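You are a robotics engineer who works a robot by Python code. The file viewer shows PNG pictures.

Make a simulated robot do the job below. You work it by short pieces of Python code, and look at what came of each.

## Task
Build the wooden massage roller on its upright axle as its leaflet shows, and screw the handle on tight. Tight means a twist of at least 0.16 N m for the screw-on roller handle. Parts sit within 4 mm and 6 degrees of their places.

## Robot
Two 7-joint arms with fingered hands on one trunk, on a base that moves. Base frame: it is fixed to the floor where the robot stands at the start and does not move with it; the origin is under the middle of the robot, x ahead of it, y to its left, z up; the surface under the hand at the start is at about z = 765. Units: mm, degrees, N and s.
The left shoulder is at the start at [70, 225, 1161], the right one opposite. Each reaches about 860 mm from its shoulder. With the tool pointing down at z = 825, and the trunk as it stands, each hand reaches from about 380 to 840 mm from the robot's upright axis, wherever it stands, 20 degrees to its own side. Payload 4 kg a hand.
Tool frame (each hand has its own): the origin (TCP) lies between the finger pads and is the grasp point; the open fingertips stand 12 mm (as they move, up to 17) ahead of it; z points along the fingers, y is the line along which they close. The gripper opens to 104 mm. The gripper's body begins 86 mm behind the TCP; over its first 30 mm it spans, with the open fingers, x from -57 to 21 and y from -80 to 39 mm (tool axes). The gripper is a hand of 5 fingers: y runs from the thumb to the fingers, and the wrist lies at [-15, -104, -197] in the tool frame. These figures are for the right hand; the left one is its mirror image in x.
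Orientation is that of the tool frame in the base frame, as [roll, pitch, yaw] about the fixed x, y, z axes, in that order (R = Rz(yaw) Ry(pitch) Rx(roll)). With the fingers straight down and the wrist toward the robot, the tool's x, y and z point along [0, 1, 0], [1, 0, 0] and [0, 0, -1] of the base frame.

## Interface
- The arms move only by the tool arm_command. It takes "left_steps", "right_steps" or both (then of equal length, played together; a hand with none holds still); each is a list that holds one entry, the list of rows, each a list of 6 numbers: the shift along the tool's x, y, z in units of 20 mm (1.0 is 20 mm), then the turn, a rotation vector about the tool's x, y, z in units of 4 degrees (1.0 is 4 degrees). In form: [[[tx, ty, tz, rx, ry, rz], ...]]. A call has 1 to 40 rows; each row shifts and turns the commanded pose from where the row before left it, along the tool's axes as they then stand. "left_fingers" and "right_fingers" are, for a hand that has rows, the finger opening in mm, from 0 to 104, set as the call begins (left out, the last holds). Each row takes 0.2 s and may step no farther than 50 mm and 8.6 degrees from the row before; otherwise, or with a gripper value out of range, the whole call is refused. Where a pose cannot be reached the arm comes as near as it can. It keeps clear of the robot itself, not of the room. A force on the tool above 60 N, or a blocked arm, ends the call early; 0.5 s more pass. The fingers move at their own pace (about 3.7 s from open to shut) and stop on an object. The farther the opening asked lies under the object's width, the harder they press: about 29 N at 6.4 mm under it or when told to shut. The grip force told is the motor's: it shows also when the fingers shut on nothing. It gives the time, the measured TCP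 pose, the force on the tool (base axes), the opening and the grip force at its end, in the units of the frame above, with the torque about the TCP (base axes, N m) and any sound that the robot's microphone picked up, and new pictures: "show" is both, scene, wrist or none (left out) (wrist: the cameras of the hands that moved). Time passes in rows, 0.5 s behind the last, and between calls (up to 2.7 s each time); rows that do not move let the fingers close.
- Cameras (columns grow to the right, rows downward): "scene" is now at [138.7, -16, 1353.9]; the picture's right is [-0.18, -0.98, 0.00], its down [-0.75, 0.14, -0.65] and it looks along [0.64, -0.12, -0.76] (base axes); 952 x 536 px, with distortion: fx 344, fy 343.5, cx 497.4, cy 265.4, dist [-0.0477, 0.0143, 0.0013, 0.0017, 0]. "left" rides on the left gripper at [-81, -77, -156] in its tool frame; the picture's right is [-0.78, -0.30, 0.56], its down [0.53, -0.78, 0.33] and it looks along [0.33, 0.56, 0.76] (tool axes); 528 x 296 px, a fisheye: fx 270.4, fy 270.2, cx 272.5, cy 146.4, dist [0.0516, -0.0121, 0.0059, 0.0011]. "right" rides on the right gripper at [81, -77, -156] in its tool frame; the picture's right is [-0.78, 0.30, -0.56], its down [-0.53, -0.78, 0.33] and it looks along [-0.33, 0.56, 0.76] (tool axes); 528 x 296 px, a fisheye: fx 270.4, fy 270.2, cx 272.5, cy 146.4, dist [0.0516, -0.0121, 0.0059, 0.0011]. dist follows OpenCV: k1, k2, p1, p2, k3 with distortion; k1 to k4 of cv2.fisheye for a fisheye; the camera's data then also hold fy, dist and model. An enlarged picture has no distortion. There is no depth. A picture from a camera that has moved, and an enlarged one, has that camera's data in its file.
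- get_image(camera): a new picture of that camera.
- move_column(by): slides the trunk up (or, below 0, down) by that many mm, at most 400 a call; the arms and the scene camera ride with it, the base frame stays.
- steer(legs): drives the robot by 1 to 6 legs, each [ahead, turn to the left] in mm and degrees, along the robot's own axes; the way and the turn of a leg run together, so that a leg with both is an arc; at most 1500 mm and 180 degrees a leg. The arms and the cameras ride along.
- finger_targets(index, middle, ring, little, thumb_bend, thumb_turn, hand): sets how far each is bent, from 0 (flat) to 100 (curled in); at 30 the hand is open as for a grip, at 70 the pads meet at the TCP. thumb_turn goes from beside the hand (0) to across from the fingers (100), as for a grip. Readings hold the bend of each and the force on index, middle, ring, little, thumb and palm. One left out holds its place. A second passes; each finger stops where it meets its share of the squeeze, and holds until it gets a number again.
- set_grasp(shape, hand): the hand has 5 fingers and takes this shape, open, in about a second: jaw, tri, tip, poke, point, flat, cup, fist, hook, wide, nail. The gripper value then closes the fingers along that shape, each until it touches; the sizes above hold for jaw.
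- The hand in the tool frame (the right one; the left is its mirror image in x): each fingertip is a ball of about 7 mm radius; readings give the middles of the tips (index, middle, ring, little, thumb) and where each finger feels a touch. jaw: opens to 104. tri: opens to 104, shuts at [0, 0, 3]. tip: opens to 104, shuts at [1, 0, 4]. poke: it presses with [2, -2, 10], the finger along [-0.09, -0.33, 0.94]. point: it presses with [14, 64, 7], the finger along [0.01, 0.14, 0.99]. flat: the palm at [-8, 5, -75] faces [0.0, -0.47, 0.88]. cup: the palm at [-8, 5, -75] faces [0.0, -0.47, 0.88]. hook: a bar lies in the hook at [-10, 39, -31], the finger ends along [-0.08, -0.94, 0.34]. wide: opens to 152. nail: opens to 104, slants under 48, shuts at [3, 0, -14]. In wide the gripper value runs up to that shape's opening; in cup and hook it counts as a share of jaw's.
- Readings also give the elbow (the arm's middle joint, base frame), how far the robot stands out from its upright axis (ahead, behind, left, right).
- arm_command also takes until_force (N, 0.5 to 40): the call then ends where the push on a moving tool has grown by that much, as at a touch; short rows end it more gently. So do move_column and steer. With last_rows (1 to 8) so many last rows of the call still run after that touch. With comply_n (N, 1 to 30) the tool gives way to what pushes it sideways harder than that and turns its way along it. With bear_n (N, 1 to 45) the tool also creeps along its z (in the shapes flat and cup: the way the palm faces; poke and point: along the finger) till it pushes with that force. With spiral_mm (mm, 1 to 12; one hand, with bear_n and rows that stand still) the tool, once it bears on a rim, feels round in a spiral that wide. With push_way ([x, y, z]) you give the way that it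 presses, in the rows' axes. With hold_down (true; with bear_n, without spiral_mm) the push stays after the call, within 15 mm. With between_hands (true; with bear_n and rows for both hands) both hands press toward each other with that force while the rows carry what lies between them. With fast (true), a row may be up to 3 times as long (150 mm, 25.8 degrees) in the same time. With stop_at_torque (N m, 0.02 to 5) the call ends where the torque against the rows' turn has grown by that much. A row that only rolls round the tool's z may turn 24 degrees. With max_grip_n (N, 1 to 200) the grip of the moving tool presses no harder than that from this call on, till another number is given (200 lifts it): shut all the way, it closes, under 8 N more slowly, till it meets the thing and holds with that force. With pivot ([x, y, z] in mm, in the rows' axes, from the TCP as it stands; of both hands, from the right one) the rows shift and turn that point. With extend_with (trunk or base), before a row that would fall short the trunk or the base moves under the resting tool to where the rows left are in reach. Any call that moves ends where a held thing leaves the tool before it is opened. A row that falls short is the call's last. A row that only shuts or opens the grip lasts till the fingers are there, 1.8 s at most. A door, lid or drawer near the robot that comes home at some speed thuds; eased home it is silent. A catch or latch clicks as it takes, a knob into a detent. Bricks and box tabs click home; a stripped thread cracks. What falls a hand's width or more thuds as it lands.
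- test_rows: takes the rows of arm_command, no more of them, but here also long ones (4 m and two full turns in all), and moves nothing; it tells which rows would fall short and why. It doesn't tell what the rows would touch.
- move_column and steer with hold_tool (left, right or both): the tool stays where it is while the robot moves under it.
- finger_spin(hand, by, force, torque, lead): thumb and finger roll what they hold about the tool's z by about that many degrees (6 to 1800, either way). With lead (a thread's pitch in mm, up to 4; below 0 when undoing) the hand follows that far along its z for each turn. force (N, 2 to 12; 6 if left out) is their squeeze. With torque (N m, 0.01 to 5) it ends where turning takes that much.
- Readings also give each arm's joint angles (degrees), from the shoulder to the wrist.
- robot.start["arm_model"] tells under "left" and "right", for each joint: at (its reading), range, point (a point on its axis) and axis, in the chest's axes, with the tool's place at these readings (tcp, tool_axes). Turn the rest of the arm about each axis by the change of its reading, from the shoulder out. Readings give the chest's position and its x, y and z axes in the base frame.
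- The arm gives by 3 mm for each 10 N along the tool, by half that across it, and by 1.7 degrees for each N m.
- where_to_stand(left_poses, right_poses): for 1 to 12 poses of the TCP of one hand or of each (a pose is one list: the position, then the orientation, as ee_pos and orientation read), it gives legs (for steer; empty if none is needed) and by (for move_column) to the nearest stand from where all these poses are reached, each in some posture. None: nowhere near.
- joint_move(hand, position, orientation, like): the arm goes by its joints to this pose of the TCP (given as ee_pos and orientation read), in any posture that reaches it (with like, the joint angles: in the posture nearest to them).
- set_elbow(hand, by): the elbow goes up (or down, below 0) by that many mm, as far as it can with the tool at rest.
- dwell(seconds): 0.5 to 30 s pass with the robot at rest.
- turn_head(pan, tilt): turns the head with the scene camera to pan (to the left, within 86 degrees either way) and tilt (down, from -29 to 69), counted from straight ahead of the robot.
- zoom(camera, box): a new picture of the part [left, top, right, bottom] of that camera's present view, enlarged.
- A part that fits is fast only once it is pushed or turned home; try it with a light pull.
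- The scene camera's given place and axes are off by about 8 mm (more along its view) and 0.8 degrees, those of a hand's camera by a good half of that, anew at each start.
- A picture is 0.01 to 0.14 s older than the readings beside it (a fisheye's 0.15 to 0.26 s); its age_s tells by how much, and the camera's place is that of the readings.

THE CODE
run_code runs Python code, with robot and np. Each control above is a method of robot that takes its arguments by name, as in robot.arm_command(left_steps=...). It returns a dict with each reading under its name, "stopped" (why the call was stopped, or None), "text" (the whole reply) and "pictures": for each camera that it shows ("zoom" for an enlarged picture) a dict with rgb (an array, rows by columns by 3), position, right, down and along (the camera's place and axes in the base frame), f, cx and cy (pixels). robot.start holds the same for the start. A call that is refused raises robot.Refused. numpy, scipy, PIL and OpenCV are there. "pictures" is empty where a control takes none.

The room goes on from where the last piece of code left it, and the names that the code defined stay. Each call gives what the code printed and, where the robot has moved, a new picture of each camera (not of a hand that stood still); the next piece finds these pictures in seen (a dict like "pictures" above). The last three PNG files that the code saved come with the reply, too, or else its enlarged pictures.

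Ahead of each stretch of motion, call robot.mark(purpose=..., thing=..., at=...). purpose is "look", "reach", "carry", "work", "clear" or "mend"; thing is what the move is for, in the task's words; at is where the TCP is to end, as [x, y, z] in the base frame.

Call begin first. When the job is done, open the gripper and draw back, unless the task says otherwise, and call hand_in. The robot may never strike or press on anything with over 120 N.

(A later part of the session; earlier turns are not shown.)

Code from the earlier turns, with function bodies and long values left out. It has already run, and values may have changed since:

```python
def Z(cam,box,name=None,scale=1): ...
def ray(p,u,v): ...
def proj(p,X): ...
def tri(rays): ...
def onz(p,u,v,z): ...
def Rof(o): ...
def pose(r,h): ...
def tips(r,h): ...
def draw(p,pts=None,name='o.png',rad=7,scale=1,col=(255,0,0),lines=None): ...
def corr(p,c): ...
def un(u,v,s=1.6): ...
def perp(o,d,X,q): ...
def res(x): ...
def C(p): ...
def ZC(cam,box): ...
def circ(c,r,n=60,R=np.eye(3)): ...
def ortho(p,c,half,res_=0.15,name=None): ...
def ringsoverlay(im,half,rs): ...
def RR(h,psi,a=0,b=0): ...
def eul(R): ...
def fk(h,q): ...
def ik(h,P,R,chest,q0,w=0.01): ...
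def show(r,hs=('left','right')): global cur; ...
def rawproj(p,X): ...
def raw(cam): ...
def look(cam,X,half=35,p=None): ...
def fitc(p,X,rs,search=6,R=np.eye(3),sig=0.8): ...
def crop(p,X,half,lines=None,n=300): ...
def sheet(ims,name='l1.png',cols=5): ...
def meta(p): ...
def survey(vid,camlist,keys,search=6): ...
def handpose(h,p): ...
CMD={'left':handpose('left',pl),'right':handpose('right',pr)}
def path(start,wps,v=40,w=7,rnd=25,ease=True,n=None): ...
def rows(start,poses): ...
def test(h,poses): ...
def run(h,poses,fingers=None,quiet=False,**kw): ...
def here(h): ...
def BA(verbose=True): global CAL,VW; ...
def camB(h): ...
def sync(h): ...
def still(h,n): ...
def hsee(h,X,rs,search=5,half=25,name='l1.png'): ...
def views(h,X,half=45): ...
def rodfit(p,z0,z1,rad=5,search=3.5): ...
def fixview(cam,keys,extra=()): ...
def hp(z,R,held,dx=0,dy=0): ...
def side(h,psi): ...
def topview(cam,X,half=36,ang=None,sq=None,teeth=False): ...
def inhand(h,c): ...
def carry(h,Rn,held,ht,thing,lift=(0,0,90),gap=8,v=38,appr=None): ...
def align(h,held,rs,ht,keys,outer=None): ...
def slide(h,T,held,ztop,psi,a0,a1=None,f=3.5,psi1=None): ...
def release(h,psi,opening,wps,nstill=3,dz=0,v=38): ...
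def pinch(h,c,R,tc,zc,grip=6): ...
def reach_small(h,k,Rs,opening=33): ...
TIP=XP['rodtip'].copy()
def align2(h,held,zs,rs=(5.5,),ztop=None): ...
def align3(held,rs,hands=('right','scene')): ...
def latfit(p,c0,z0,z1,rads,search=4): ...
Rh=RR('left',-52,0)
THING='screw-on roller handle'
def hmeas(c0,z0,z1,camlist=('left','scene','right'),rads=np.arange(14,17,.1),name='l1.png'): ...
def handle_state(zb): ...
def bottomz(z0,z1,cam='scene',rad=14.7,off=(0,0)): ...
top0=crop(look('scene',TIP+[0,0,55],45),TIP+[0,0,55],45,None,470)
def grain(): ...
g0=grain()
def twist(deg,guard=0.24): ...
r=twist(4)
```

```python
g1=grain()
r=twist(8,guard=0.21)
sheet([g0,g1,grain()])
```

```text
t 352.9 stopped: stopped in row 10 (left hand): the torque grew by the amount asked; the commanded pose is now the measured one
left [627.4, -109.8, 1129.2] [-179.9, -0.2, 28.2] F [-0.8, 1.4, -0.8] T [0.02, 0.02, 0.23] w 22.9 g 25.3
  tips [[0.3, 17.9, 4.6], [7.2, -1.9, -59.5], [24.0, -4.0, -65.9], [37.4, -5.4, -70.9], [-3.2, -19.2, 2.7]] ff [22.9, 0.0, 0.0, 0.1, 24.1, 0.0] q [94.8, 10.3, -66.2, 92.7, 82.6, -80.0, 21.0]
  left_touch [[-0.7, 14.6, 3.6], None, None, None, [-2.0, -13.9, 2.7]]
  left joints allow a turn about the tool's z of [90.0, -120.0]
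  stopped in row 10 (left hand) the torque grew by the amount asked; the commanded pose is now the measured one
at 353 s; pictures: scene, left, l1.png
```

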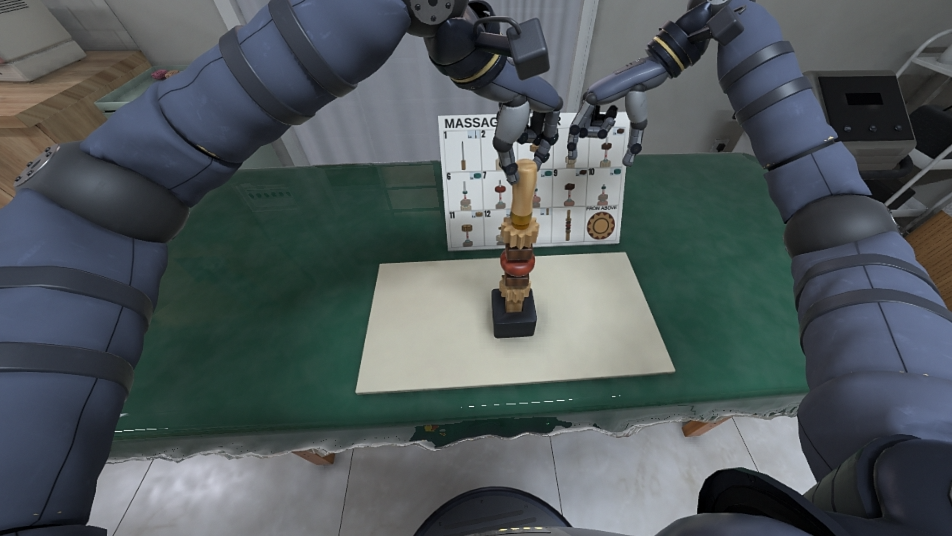

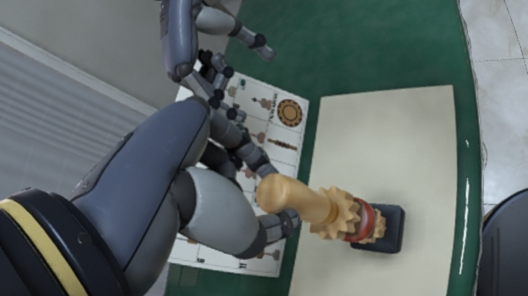

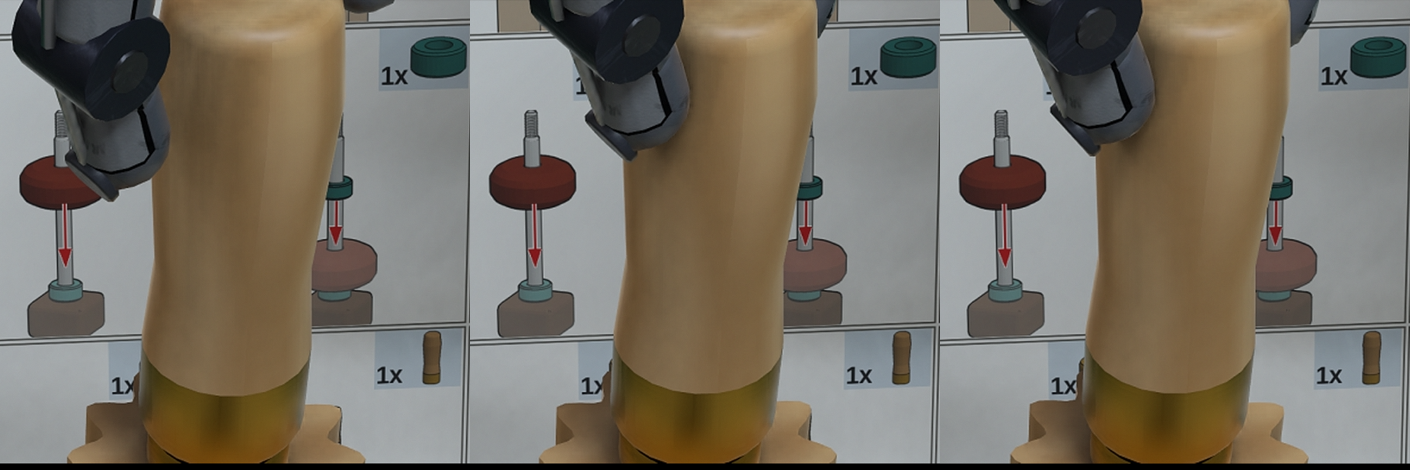

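```python
CMD['left']=pose(cur,'left');sync('left');P,R=CMD['left']
r=release('left',-62,56,[(P+[0,4,42],R),(np.array([600,90,1150.]),R)],nstill=5,dz=0)
print(bottomz(1044,1090))
X=np.r_[TIP[:2],985]
a=look('scene',X,170);b=look('right',X,150)
sheet([crop(a,X,175,None,700),crop(b,X,190,None,700)],'l2.png')
sheet([topview(cam,np.r_[TIP[:2],z],40,-7.5,sq,teeth=sq is None) for cam in('scene','right') for z,sq in((1038,None),(1002,20),(912,20),(878,None))],cols=4)
p=look('scene',np.r_[TIP[:2],850],60);sheet([topview('scene',np.r_[TIP[:2],830],50,-7.5,14),crop(p,np.r_[TIP[:2],850],60,None,400)],'l3.png')
```

```text
t 357.2 stopped: None
left [601.6, 89.4, 1150.7] [180.0, -0.2, 27.6] F [0.3, -0.6, 0.4] T [0.01, 0.02, -0.02] w 55.7 g 0.0
  tips [[-0.2, 35.0, 4.2], [8.4, -3.9, -46.5], [25.3, -6.8, -55.2], [36.3, -8.1, -62.2], [-0.3, -36.2, 2.8]] ff [0.1, 0.0, 0.0, 0.1, 0.0, 0.0] q [89.6, 41.1, -53.5, 111.2, 97.1, -87.3, 10.0]
  left joints allow a turn about the tool's z of [150.0, -200.0]
  at [ 601.19   91.29 1149.54] err [ 1.19  1.29 -0.46] [-0.04 -0.15 -0.49]
[(np.float64(1045.55), np.float64(0.78)), (np.float64(1048.1), np.float64(1.62)), (np.float64(1048.85), np.float64(2.2)), (np.float64(1065.7), np.float64(2.03))]
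at 357 s; pictures: scene, left, l2.png, l1.png, l3.png
```

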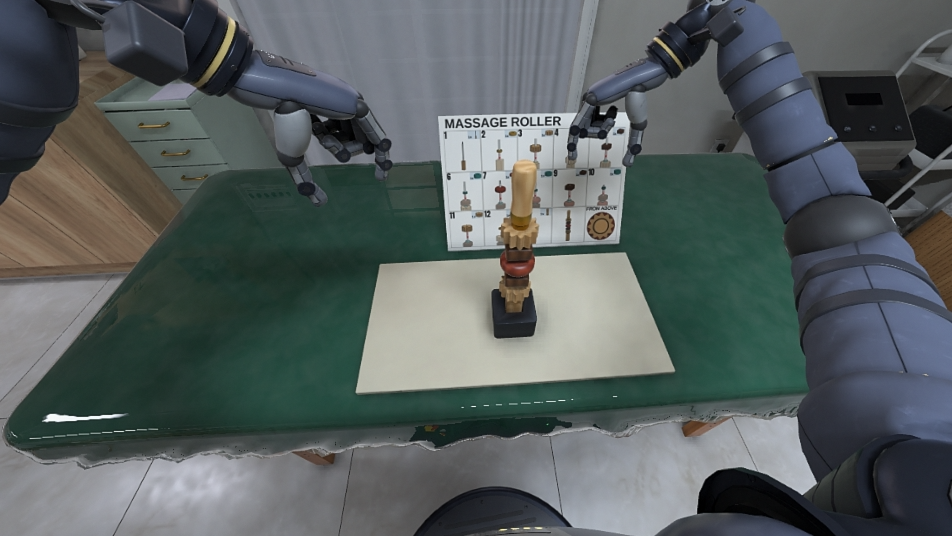

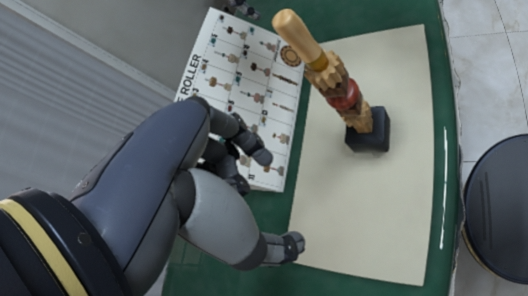

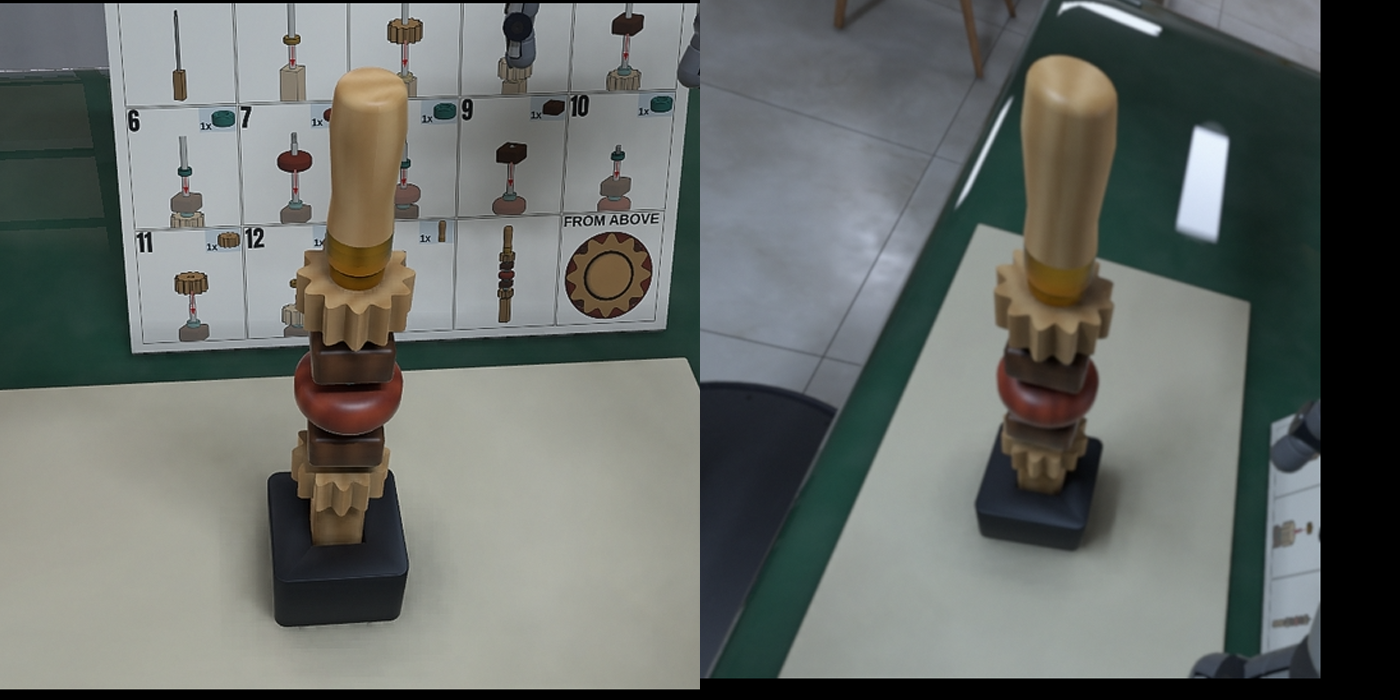

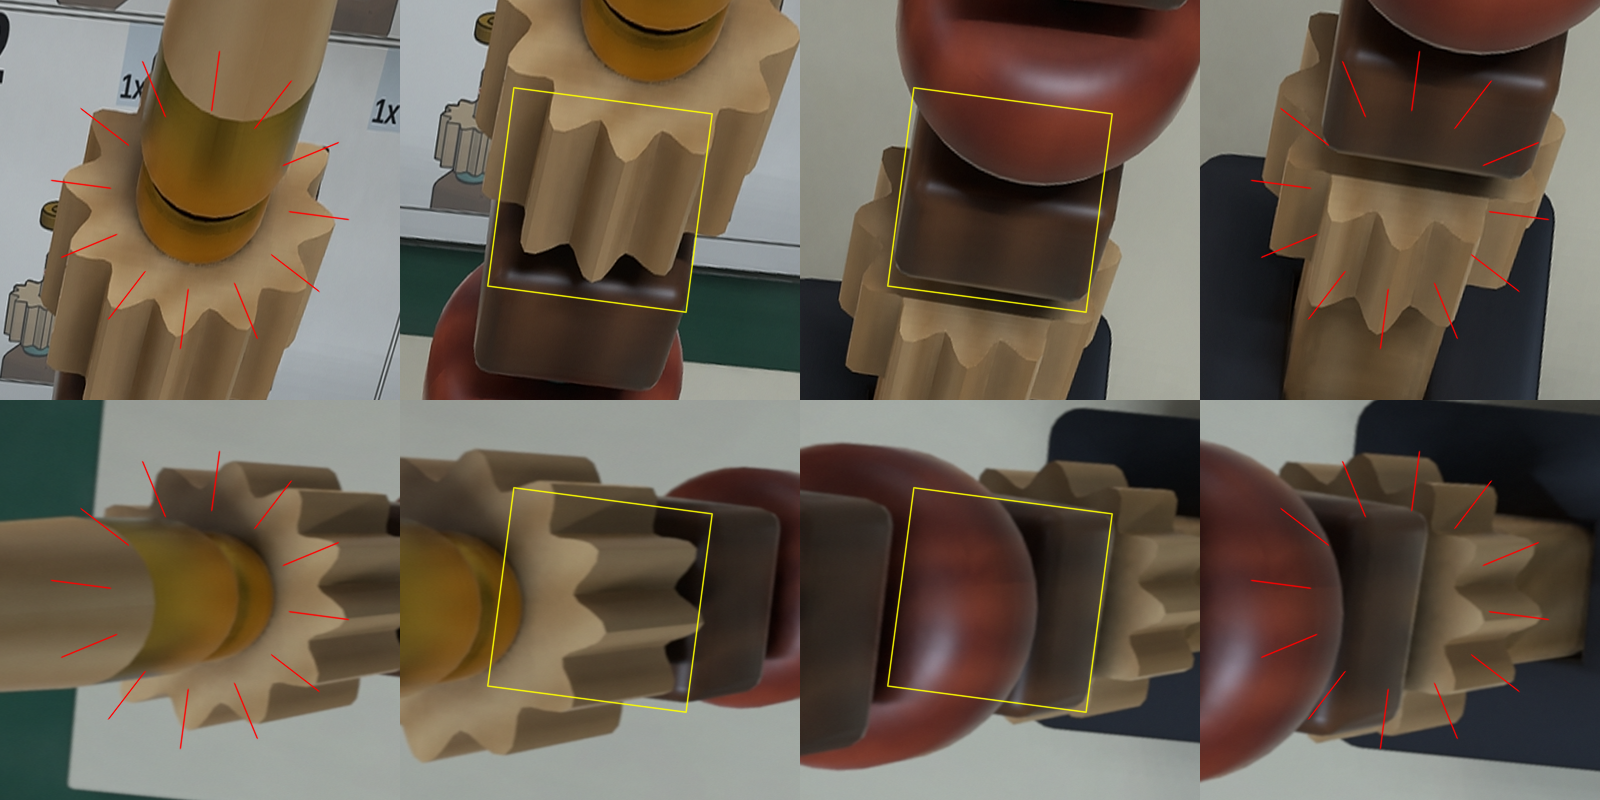

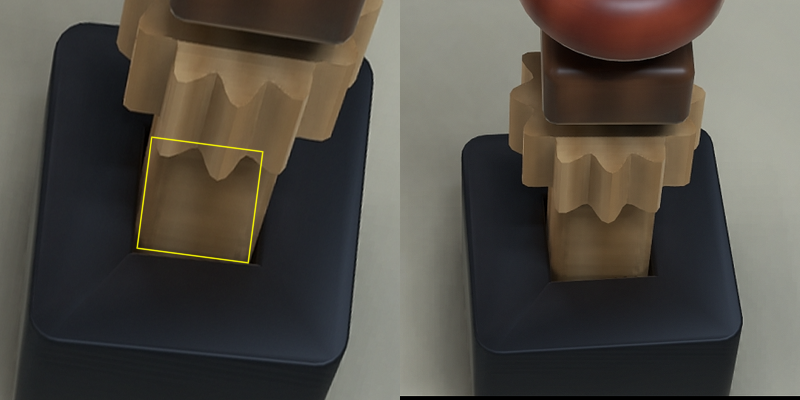

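Request:
hand_in()

```text
Handed in.
```

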